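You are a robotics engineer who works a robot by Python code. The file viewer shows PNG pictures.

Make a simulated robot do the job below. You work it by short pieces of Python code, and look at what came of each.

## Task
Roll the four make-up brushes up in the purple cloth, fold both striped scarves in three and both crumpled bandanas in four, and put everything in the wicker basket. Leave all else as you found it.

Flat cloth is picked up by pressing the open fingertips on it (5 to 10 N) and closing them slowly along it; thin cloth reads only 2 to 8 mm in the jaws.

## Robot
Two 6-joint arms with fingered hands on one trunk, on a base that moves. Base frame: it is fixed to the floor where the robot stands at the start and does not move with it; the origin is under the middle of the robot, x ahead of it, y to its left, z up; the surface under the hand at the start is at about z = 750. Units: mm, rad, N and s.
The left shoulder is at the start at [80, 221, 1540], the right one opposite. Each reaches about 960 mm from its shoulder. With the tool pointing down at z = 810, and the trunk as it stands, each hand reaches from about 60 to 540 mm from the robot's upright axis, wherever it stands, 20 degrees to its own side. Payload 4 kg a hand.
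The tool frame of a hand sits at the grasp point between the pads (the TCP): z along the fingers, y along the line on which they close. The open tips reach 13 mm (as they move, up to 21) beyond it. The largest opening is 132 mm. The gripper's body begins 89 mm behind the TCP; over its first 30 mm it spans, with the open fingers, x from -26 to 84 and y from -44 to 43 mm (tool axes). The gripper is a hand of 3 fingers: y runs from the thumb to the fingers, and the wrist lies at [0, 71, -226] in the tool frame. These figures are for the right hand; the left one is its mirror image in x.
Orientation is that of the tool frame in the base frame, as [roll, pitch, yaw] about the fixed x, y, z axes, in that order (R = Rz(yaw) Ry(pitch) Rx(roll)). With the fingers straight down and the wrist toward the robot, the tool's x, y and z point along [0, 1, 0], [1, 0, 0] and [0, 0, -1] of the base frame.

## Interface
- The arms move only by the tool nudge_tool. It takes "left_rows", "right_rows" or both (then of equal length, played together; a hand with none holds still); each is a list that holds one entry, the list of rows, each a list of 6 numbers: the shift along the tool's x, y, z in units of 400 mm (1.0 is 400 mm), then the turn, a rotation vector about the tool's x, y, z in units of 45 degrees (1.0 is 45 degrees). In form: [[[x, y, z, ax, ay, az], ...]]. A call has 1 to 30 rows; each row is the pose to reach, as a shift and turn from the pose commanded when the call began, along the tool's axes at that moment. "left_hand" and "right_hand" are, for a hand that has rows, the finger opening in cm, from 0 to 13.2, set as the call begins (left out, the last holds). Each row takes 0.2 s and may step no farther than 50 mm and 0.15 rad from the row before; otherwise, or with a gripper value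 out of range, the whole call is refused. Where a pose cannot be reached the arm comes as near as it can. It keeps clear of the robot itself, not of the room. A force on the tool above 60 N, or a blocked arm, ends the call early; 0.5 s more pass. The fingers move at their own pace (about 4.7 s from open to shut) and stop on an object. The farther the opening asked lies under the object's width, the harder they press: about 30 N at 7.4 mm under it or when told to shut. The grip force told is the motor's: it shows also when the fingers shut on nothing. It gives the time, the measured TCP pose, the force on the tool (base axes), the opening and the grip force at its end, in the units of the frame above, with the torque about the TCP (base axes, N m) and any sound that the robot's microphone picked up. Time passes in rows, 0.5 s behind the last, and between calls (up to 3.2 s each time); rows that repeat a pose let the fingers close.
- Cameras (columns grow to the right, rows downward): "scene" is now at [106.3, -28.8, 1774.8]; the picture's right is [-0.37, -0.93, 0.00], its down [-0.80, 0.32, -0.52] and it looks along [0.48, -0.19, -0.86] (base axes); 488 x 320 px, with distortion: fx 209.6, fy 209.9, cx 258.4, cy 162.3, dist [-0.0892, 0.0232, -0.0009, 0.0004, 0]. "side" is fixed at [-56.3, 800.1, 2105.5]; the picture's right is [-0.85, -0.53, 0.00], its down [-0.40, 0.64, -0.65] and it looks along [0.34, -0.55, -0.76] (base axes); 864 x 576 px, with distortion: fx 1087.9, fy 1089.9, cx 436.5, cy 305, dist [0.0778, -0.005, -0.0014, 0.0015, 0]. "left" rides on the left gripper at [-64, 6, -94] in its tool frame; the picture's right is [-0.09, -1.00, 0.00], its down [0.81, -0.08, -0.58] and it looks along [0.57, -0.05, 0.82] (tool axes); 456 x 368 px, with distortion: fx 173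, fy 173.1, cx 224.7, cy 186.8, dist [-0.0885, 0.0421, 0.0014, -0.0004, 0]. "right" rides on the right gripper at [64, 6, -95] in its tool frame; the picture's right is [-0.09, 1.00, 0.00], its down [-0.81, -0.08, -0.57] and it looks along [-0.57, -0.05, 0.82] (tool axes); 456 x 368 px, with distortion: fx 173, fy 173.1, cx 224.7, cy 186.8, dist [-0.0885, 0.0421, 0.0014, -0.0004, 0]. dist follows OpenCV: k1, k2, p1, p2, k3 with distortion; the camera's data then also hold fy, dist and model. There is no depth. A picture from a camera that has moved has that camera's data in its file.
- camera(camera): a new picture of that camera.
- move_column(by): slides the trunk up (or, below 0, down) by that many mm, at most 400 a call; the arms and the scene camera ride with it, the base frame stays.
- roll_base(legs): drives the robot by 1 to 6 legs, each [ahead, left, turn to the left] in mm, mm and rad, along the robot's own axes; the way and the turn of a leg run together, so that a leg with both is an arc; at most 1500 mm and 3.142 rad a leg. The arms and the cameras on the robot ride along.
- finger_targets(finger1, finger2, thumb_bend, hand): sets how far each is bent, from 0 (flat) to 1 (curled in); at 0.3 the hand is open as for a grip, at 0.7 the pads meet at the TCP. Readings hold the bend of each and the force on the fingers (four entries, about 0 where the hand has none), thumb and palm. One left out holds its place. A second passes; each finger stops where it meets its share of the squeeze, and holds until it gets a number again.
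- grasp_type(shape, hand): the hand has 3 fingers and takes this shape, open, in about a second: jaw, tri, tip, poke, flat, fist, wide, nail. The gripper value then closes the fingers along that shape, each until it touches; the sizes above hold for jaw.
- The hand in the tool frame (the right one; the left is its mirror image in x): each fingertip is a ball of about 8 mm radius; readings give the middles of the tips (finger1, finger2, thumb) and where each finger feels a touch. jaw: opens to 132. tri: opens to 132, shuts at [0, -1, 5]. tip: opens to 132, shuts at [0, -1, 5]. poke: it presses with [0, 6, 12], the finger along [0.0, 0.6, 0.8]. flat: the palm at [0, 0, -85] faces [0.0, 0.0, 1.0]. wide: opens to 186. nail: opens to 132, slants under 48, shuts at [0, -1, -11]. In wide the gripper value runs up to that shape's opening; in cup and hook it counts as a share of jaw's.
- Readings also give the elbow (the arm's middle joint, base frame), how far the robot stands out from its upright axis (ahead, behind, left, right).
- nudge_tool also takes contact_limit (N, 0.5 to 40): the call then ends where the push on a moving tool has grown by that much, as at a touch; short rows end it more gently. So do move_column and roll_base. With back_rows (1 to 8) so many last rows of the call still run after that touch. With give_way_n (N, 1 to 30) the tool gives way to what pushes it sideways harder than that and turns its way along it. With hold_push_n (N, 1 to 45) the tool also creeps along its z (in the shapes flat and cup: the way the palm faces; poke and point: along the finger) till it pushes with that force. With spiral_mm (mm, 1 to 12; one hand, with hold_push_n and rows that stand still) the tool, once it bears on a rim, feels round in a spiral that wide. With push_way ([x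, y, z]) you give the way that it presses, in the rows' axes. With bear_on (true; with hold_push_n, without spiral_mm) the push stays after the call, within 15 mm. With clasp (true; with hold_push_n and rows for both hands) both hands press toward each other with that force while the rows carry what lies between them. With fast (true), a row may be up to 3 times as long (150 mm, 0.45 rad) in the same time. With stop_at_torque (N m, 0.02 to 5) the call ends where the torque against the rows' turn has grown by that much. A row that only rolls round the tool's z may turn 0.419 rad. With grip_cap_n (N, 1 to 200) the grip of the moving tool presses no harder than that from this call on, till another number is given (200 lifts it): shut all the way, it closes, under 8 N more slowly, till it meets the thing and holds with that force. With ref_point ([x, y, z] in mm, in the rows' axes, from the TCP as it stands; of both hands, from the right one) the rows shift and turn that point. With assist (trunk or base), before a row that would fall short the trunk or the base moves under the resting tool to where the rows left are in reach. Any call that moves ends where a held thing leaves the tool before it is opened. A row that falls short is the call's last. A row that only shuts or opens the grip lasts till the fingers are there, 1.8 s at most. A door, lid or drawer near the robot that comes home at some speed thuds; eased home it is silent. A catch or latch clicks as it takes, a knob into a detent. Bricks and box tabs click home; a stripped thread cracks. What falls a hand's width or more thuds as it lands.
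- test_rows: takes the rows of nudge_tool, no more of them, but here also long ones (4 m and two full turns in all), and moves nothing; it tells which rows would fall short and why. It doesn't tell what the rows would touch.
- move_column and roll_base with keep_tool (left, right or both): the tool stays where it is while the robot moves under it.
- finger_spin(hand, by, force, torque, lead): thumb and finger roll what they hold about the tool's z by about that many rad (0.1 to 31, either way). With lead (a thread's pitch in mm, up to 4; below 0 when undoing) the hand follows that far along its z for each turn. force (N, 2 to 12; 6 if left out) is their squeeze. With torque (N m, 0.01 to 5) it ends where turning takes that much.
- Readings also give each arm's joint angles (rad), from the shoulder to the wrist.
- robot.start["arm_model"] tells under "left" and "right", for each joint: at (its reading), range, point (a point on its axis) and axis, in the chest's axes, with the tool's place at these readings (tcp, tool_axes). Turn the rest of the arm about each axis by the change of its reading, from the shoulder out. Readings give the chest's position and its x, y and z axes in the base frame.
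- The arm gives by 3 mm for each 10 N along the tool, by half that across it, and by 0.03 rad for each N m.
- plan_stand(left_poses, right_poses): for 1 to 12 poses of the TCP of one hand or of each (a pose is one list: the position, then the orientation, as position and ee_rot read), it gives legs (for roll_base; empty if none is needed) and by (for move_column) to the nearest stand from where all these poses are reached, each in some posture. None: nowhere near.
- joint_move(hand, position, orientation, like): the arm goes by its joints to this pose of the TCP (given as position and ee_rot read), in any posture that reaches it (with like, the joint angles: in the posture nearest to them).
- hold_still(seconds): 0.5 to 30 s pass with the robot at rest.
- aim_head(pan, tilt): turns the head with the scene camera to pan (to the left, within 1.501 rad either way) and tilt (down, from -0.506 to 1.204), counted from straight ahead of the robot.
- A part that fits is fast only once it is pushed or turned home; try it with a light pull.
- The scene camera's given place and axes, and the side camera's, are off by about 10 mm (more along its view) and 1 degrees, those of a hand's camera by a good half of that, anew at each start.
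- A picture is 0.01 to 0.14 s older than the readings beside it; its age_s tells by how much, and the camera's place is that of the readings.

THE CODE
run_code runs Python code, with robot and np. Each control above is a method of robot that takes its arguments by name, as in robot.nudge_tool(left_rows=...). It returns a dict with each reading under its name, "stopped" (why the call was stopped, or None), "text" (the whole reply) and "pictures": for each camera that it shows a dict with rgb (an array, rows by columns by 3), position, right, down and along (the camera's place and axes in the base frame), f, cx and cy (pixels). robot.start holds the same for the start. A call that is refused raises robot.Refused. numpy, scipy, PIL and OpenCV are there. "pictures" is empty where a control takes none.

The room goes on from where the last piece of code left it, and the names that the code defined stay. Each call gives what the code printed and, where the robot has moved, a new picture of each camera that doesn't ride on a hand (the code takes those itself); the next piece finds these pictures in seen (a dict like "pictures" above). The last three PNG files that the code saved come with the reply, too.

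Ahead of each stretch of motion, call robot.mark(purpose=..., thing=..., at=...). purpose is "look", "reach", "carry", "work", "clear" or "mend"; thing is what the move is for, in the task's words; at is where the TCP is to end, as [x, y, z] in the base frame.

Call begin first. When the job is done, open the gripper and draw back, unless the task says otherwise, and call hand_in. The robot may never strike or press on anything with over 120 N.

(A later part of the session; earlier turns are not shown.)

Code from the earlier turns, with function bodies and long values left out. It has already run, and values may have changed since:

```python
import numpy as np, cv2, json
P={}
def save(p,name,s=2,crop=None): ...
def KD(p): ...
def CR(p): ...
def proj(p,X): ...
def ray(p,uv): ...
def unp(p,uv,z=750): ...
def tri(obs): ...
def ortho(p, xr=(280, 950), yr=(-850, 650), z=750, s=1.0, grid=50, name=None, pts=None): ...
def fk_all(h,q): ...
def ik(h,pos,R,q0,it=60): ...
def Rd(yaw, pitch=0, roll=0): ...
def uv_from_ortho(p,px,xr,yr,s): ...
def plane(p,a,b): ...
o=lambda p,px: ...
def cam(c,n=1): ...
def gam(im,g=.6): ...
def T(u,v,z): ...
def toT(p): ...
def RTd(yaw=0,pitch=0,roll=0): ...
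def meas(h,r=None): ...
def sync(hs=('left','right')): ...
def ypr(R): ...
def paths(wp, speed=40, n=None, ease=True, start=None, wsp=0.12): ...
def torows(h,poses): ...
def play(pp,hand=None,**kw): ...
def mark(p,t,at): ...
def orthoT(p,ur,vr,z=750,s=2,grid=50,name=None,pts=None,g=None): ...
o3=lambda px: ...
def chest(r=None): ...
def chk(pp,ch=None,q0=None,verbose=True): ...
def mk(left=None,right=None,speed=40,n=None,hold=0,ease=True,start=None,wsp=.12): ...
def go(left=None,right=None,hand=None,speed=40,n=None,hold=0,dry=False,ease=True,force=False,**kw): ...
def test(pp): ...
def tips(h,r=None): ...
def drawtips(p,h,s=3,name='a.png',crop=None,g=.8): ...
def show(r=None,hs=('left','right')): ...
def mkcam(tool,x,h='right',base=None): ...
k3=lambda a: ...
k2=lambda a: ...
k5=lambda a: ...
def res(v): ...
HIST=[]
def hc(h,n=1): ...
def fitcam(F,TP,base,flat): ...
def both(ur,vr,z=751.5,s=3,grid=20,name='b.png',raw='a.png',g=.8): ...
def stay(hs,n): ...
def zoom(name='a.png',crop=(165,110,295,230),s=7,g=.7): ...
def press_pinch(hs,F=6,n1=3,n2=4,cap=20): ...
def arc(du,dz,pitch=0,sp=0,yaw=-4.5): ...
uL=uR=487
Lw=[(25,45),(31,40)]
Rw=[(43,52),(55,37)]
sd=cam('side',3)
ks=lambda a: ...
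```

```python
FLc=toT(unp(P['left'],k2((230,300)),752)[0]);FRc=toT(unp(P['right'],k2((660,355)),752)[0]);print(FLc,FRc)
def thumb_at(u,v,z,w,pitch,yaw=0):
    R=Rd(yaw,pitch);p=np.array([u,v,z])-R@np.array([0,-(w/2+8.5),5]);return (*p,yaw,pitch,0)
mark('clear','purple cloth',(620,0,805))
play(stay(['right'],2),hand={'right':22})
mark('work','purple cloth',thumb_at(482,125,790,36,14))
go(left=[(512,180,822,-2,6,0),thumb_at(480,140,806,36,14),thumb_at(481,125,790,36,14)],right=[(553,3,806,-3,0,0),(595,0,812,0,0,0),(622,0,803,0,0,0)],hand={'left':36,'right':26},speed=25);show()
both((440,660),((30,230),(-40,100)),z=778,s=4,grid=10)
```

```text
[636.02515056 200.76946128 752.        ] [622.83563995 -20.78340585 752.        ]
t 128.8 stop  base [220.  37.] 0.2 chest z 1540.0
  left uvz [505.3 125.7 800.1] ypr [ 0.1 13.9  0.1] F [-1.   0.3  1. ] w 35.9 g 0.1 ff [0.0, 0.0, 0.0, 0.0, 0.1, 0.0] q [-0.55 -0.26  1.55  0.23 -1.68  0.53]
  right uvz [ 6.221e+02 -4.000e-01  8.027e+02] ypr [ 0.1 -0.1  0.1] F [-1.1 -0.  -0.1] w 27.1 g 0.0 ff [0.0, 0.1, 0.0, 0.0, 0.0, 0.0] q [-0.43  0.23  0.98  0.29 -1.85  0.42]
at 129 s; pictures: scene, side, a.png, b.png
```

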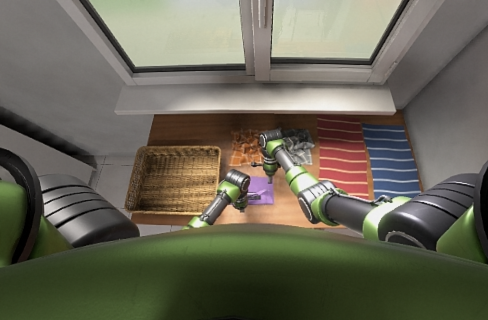

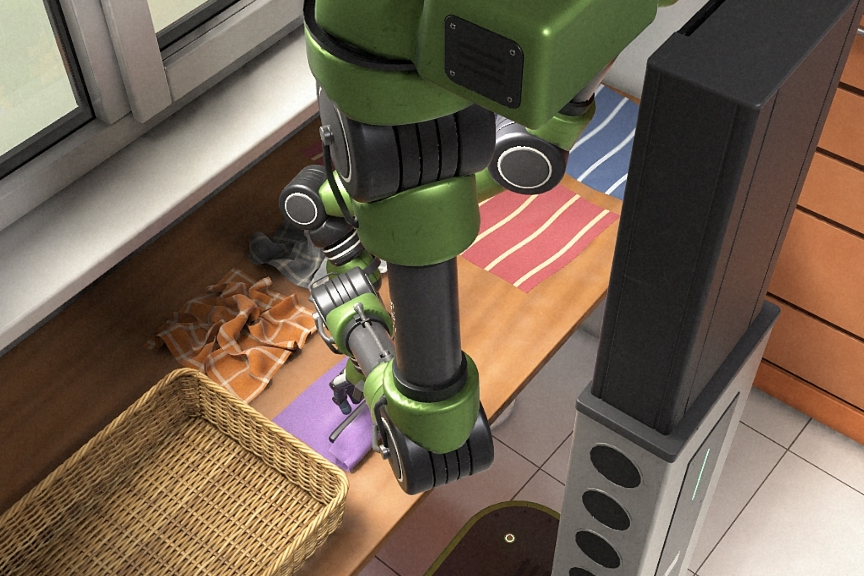

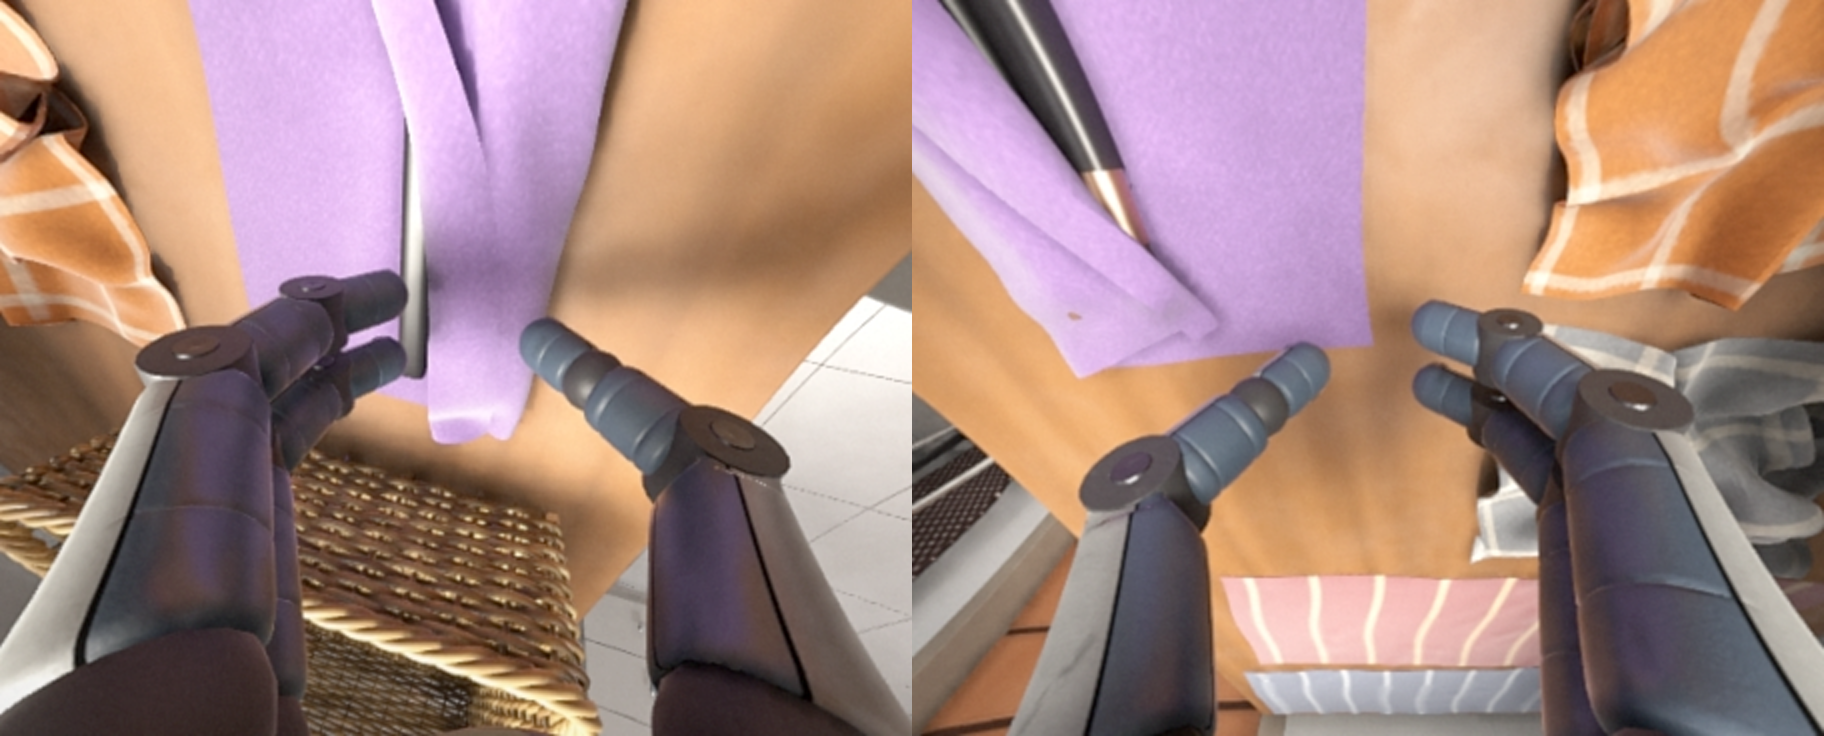

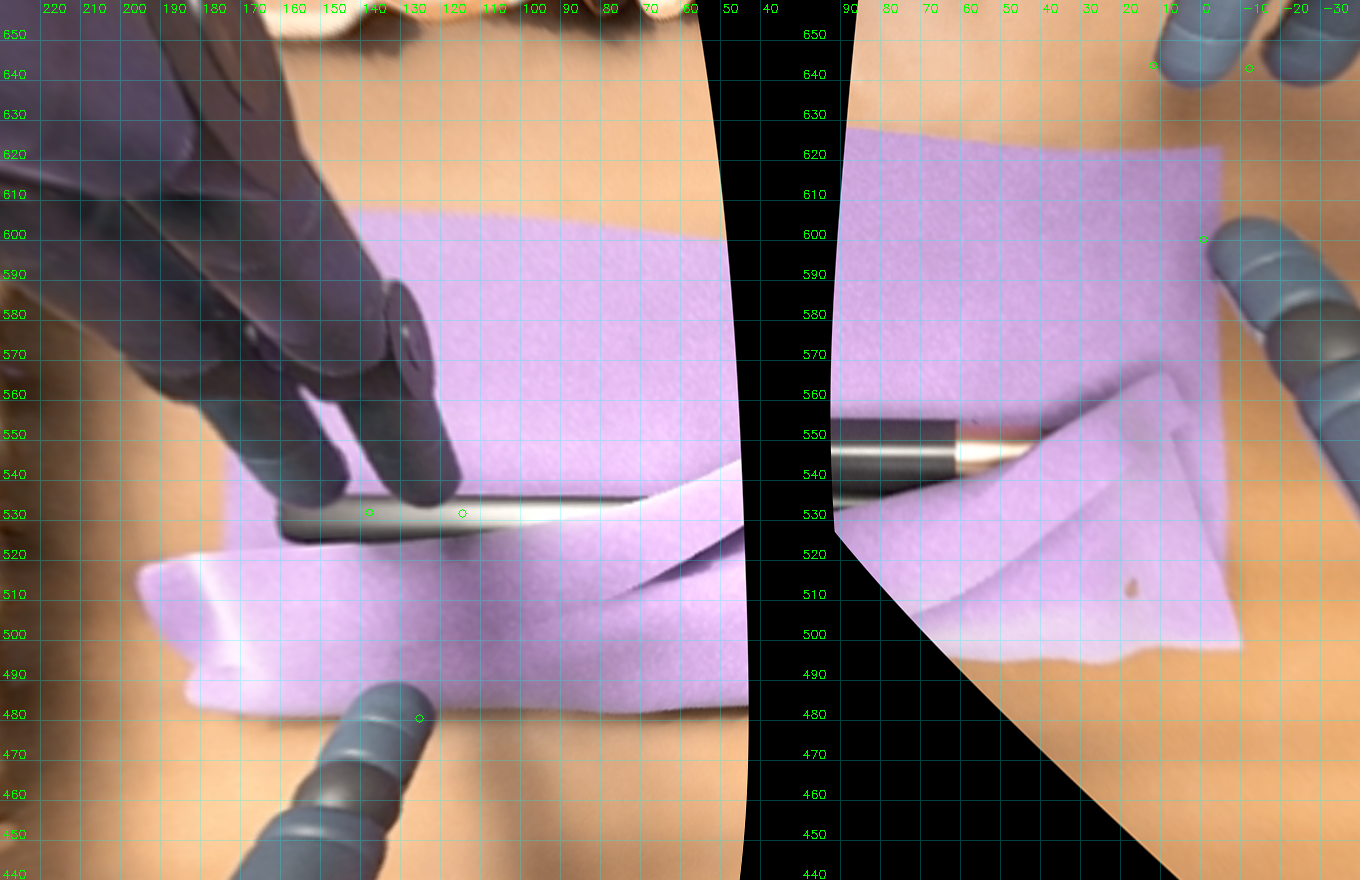

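```python
X,e=tri([(HIST[53],k2((1279-912,323))),(P['right'],k2((1075-912,316)))]);print(toT(X).round(1),e)
# nose line of the flap: left camera now against left camera before
for a,b in ((((420,200),(426,330)),((441,120),(442,230))),):
    n1,d1=plane(P['left'],k2(a[0]),k2(a[1]));n2,d2=plane(HIST[52],k2(b[0]),k2(b[1]))
    for y in (70,100):
        xz=np.linalg.solve(np.array([n1[[0,2]],n2[[0,2]]]),[d1-n1[1]*y,d2-n2[1]*y]);print('nose',toT([xz[0],y,xz[1]]).round(1))
n1,d1=plane(P['left'],k2((402,250)),k2((404,130)));n2,d2=plane(P['right'],k2((1052-912,5)),k2((1112-912,165)))
xz=np.linalg.solve(np.array([n1[[0,2]],n2[[0,2]]]),[d1-n1[1]*40,d2-n2[1]*40]);print('b2 front',toT([xz[0],40,xz[1]]).round(1))
```

```text
[510.4  15.8 775.3] [array([ 0. , -0.1]), array([0. , 0.1])]
nose [535.6 122.3 751.3]
nose [534.6 152.3 745. ]
b2 front [543.   92.9 758.5]
at 129 s; pictures: none, as the robot has not moved
```

```python
mark('work','purple cloth',thumb_at(558,120,768,36,14))
go(left=[thumb_at(u,122,z,36,14) for u,z in ((495,790),(506,792),(517,791.5),(530,785))],speed=7,ease=False);show(hs=['left'])
p=hc('left');save(gam(p['rgb'],1.2),'c.png',2)
go(left=[thumb_at(u,122,z,36,14) for u,z in ((542,779.5),(552,773),(560,766))],speed=7,ease=False);show(hs=['left'])
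both((440,660),((30,230),(-40,100)),z=770,s=4,grid=10,g=1.2)
```

```text
t 131.0 stop  base [220.  37.] 0.2 chest z 1540.0
  left uvz [554.5 122.1 795.9] ypr [ 0.1 13.9  0.1] F [-1.7  0.   1.5] w 35.9 g 0.1 ff [0.0, 0.1, 0.0, 0.0, 0.0, 0.0] q [-0.48 -0.14  1.44  0.2  -1.7   0.46]
t 132.7 stop  base [220.  37.] 0.2 chest z 1540.0
  left uvz [584.5 122.  776.7] ypr [ 0.1 13.9  0.1] F [-0.7  0.7  1.1] w 35.9 g 0.1 ff [0.1, 0.1, 0.0, 0.0, 0.1, 0.1] q [-0.44 -0.05  1.28  0.18 -1.65  0.41]
at 133 s; pictures: scene, side, c.png, a.png, b.png
```

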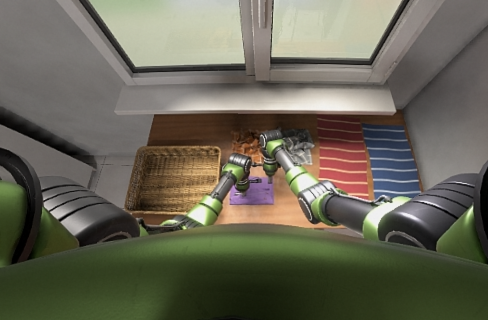

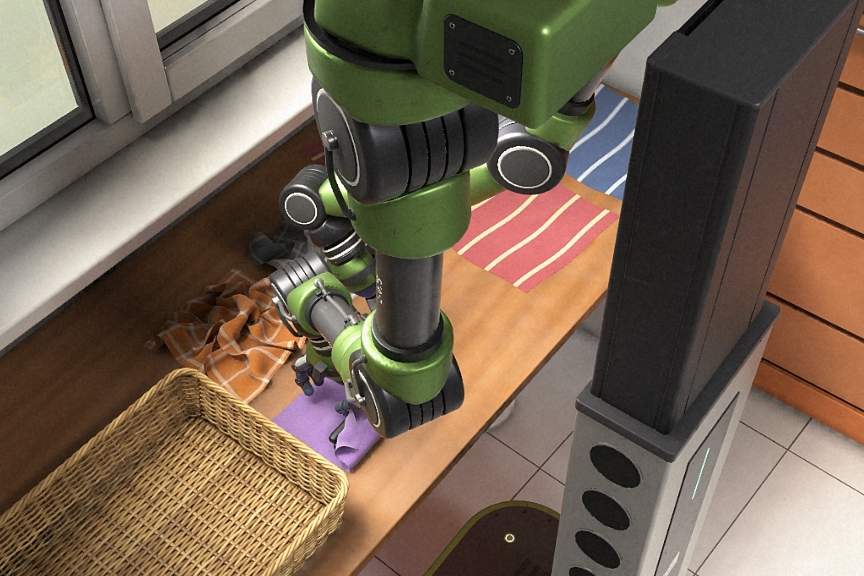

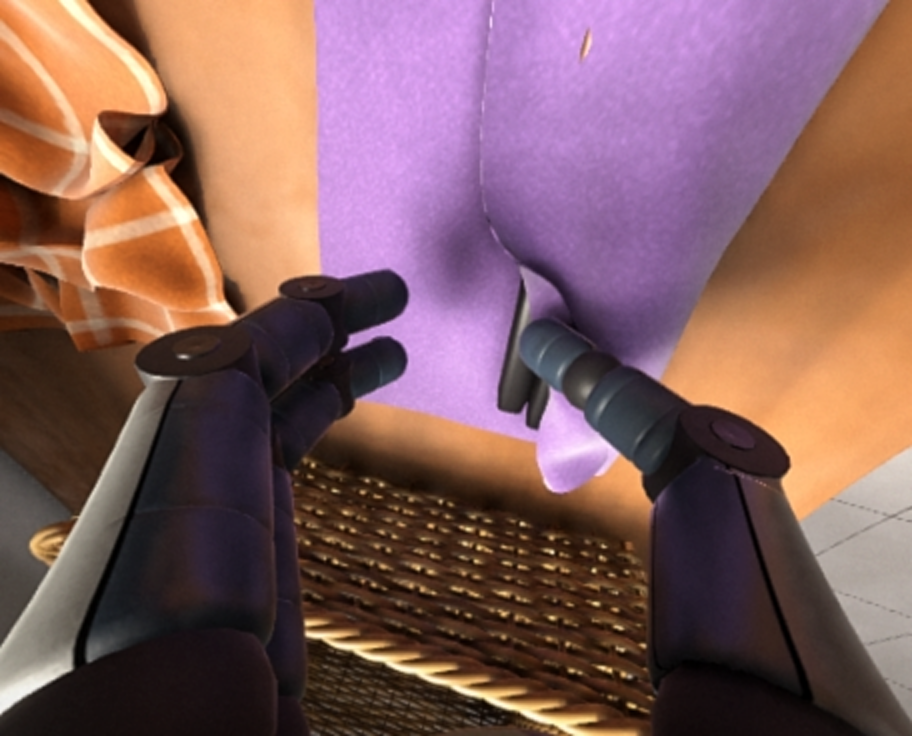

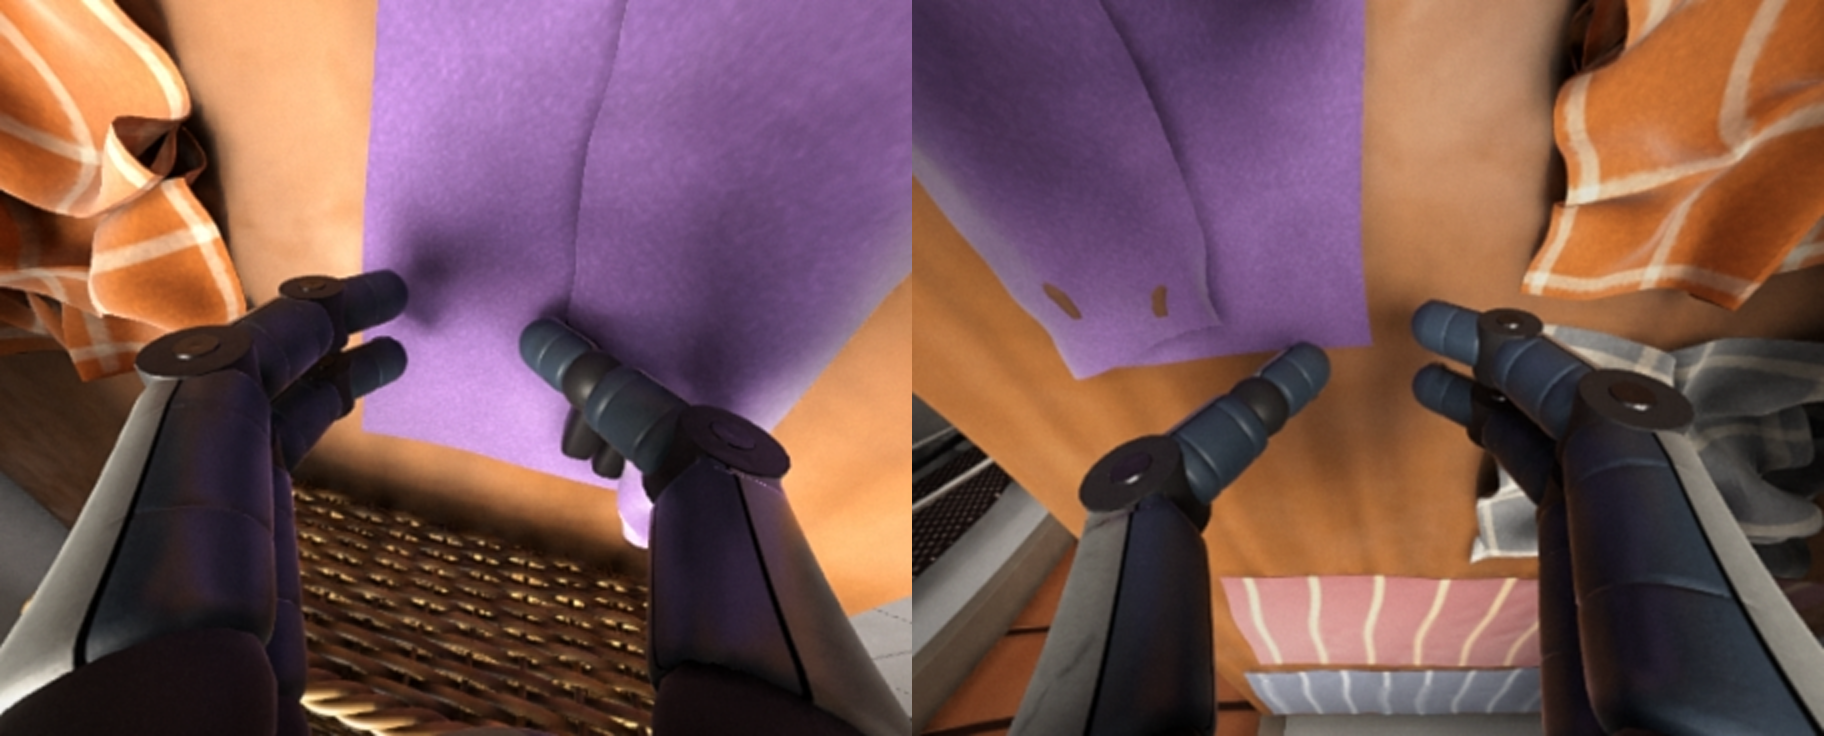

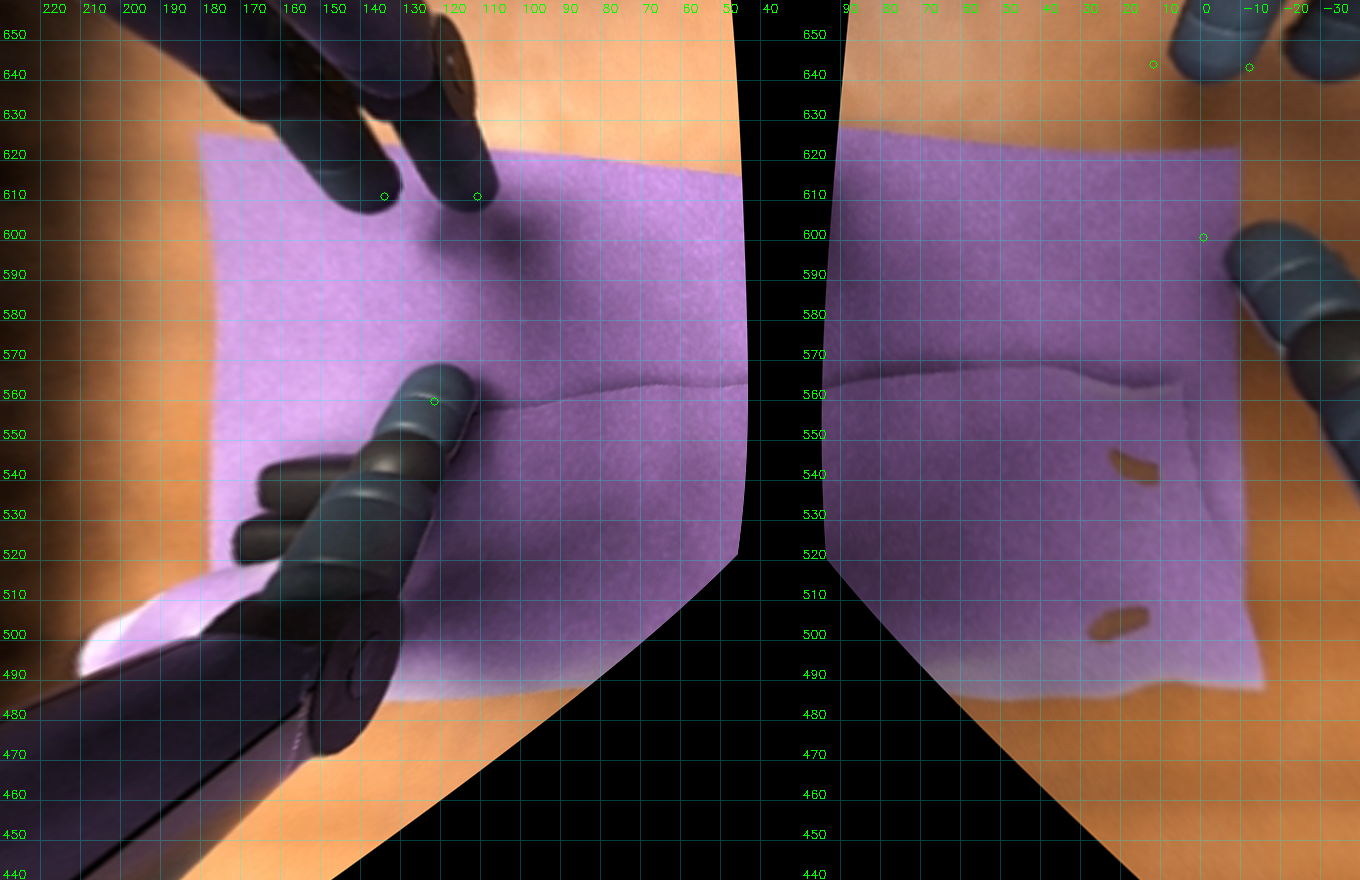

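```python
sd=cam('side',3);save(gam(sd['rgb'],.8),'c.png',10,(290,390,400,490))
```

```text
at 133 s; pictures: c.png
```

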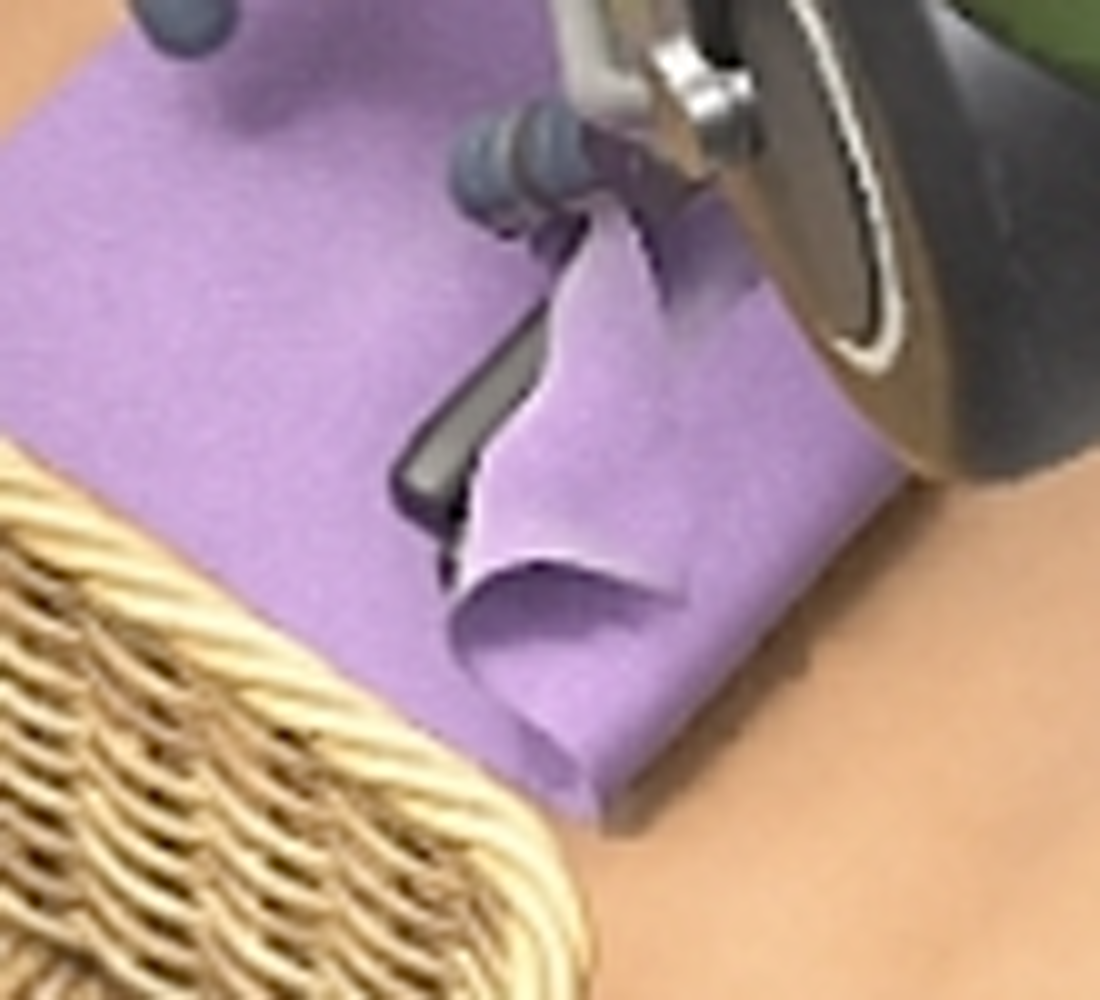

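```python
go(left=[thumb_at(566,124,790,36,14),thumb_at(540,140,826,36,18),thumb_at(480,165,824,36,18),thumb_at(468,171,800,36,15),thumb_at(476,171,786,36,14)],speed=25)
go(left=[thumb_at(u,171,z,36,14) for u,z in ((495,788.5),(506,791),(517,790.5),(530,785),(542,779.5),(553,773),(565,767))],speed=11,ease=False);show(hs=['left'])
sd=cam('side',3);save(gam(sd['rgb'],.8),'c.png',10,(290,390,400,490))
p=hc('left');save(gam(p['rgb'],1.2),'a.png',2)
```

```text
t 137.5 stop  base [220.  37.] 0.2 chest z 1540.0
  left uvz [589.9 171.2 777.6] ypr [ 0.1 14.3  0. ] F [-1.8  0.   1.1] w 35.9 g 0.1 ff [0.0, 0.0, 0.0, 0.0, 0.0, 0.0] q [-0.29 -0.09  1.32  0.12 -1.66  0.27]
at 138 s; pictures: scene, side, c.png, a.png
```

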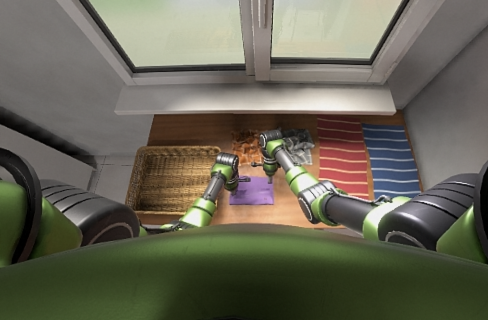

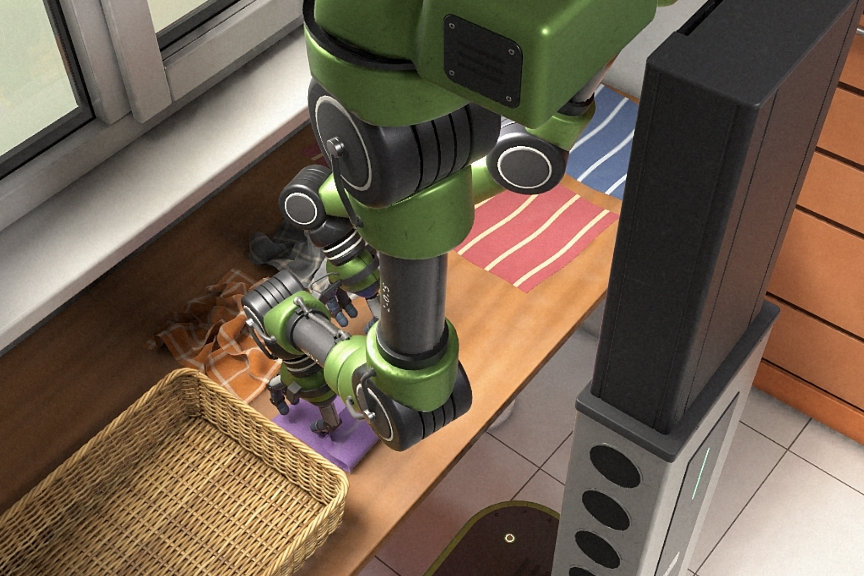

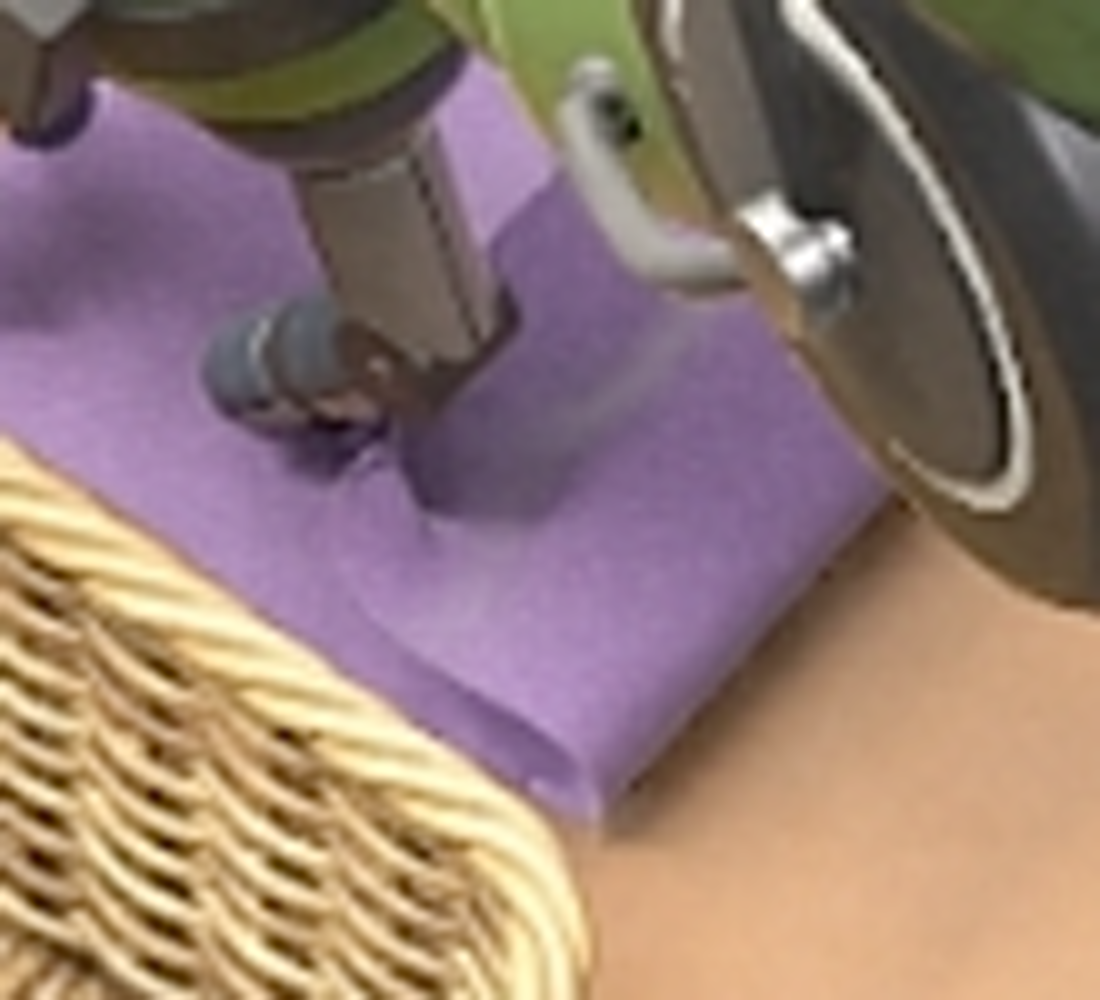

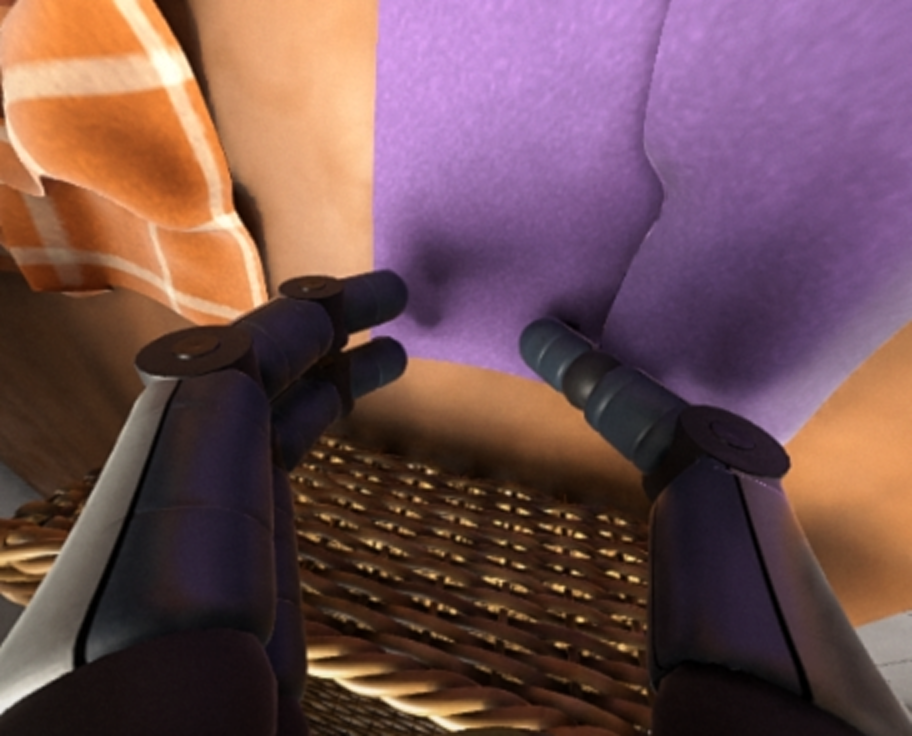

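```python
mark('reach','purple cloth',(609,1,766))
go(left=[(600,176,790,-1,8,0),(619,183,790,-3,0,0),(621,183,782,-3,0,0)],right=[(618,0,798,-1,0,0),(610,1,790,-3,0,0),(609,1,782,-3,0,0)],hand={'left':20,'right':20},speed=15);show()
both((470,680),((100,240),(-40,100)),z=752,s=4.5,grid=10,g=1.0)
```

```text
t 139.0 stop  base [220.  37.] 0.2 chest z 1540.0
  left uvz [621.1 183.2 781.5] ypr [-3.2  0.3 -0. ] F [-0.3  0.2  0.1] w 18.9 g 0.0 ff [0.0, 0.1, 0.0, 0.0, 0.0, 0.0] q [-0.21  0.16  1.01  0.1  -1.86  0.14]
  right uvz [6.095e+02 7.000e-01 7.816e+02] ypr [-3.   0.3 -0. ] F [-0.6  0.1  0. ] w 20.6 g 0.0 ff [0.0, 0.0, 0.0, 0.0, 0.0, 0.0] q [-0.44  0.22  0.93  0.31 -1.77  0.46]
at 139 s; pictures: scene, side, a.png, b.png
```

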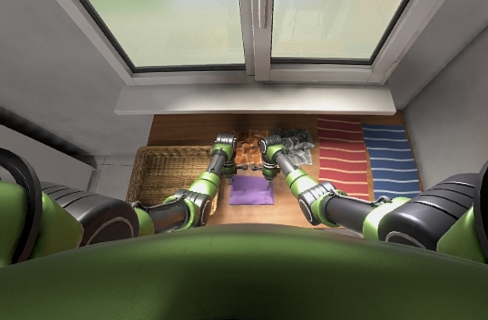

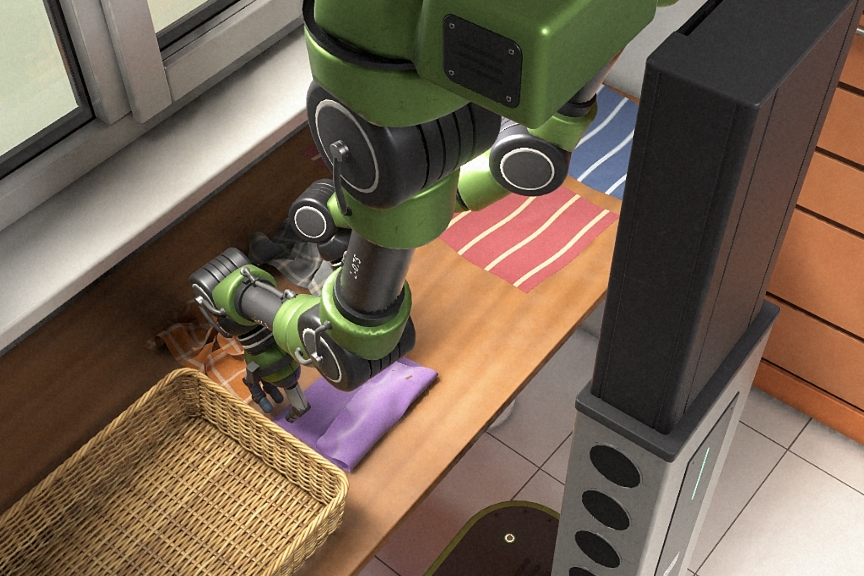

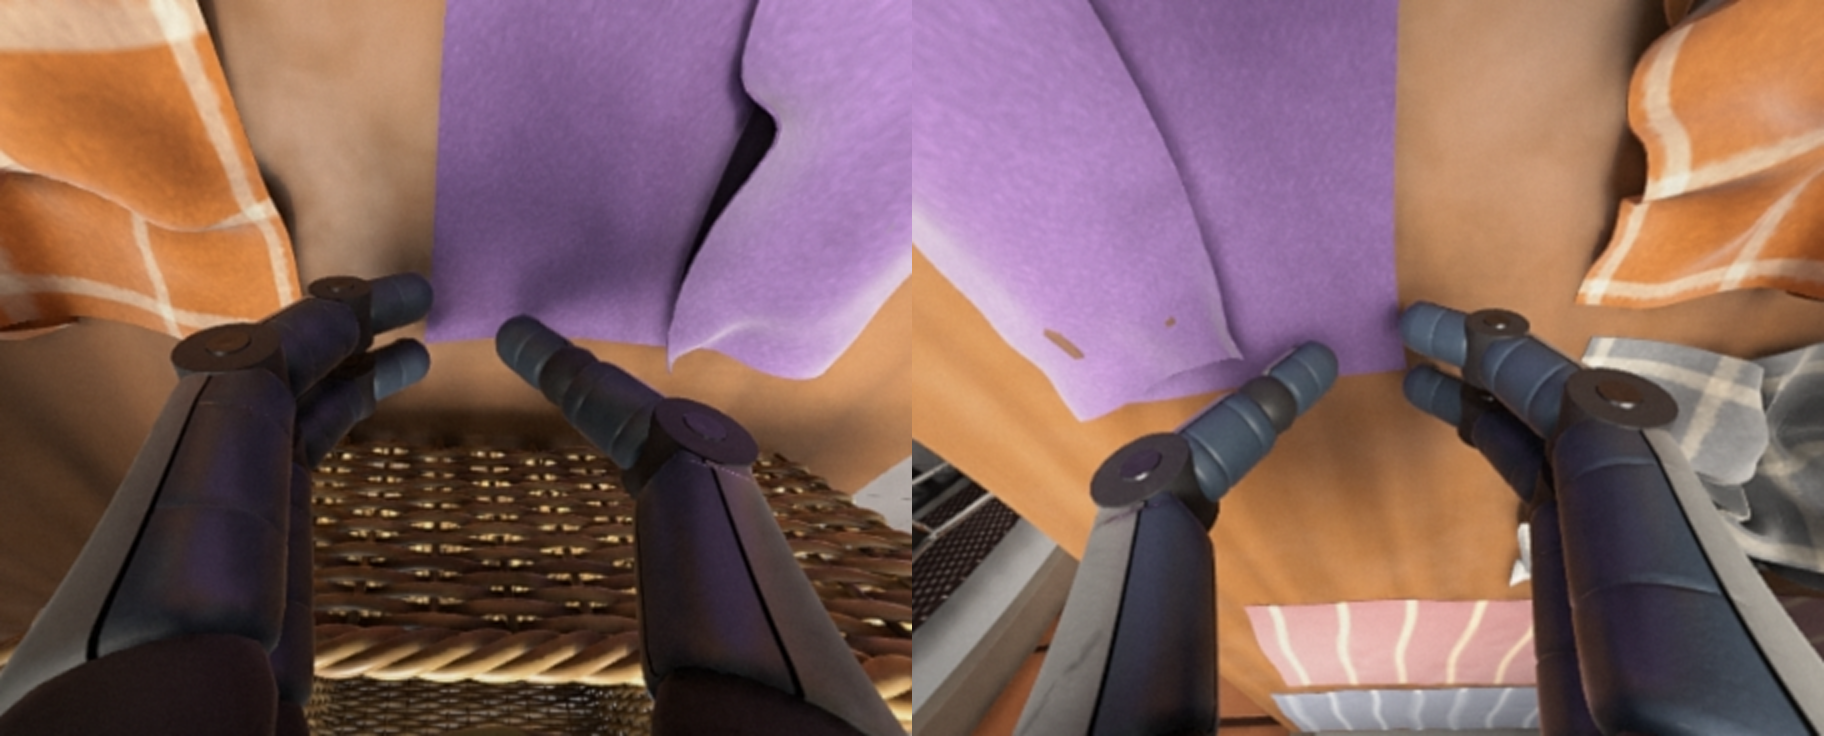

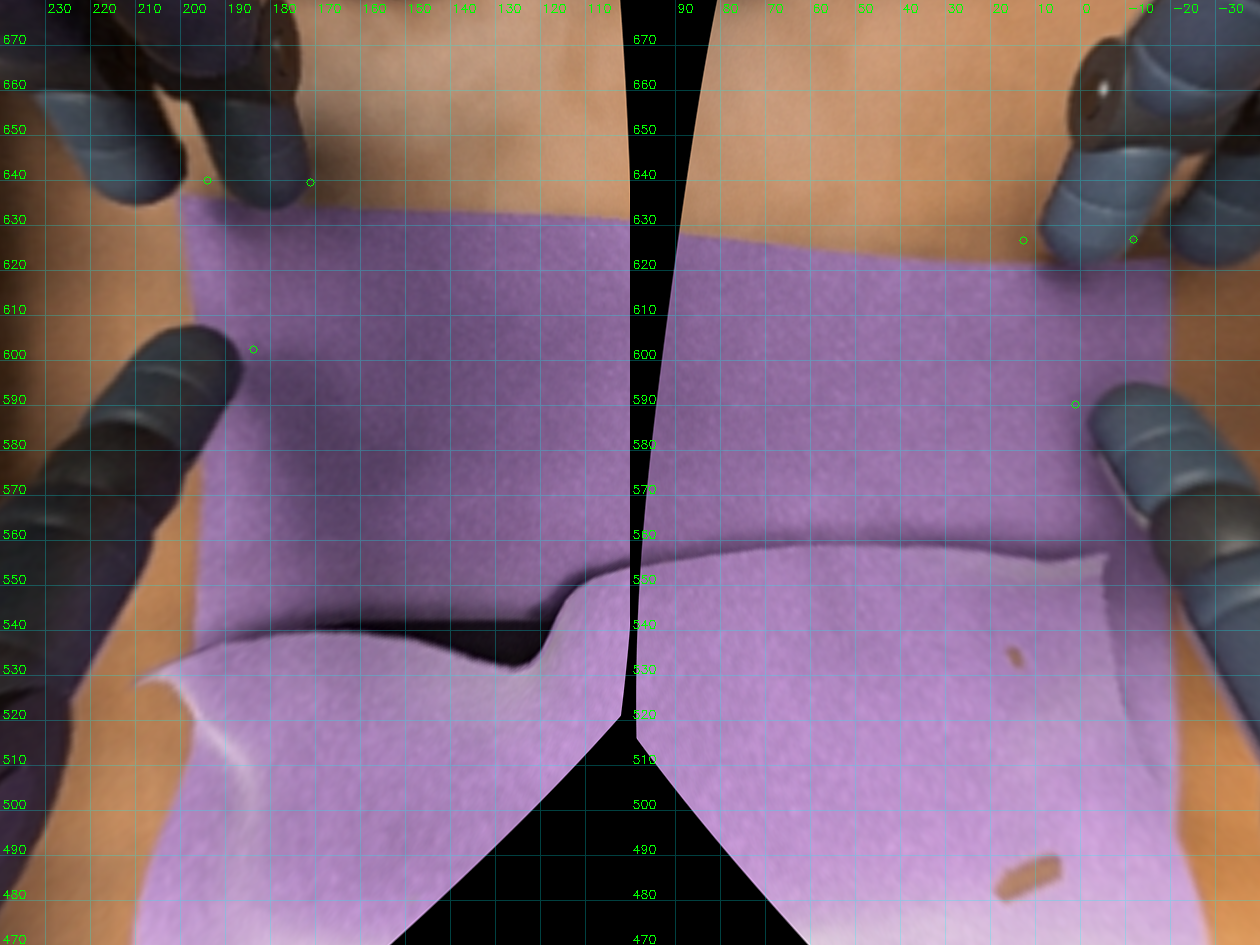

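```python
mark('work','purple cloth',(607,1,765))
go(left=[(619,183,767.3,-3,0,0)],right=[(607,1,767.3,-3,0,0)],speed=9)
press_pinch(['left','right'],F=7,n2=5)
both((470,680),((100,240),(-40,100)),z=752,s=4.5,grid=10,g=1.0)
```

```text
t 144.3 stop  base [220.  37.] 0.2 chest z 1540.0
  left uvz [620.1 182.  764.6] ypr [-3.2  0.4 -0.2] F [-1.  -2.3  6.6] w 0.0 g 19.7 ff [0.0, 0.1, 0.1, 0.0, 0.1, 0.1] q [-0.21  0.19  0.91  0.1  -1.78  0.13]
  right uvz [608.6   1.4 764.1] ypr [-2.9  0.3  0.1] F [-0.8  1.7  7.3] w 0.0 g 19.7 ff [0.0, 3.8, 0.1, 0.0, 0.1, 0.1] q [-0.44  0.27  0.8   0.31 -1.69  0.44]
  extra {'left_mean force': [-0.62, -2.04, 5.92], 'right_mean force': [0.0, 1.95, 6.0], 'right_touch': [None, [-11.7, 1.9, 14.5], None]}
at 144 s; pictures: scene, side, a.png, b.png
```

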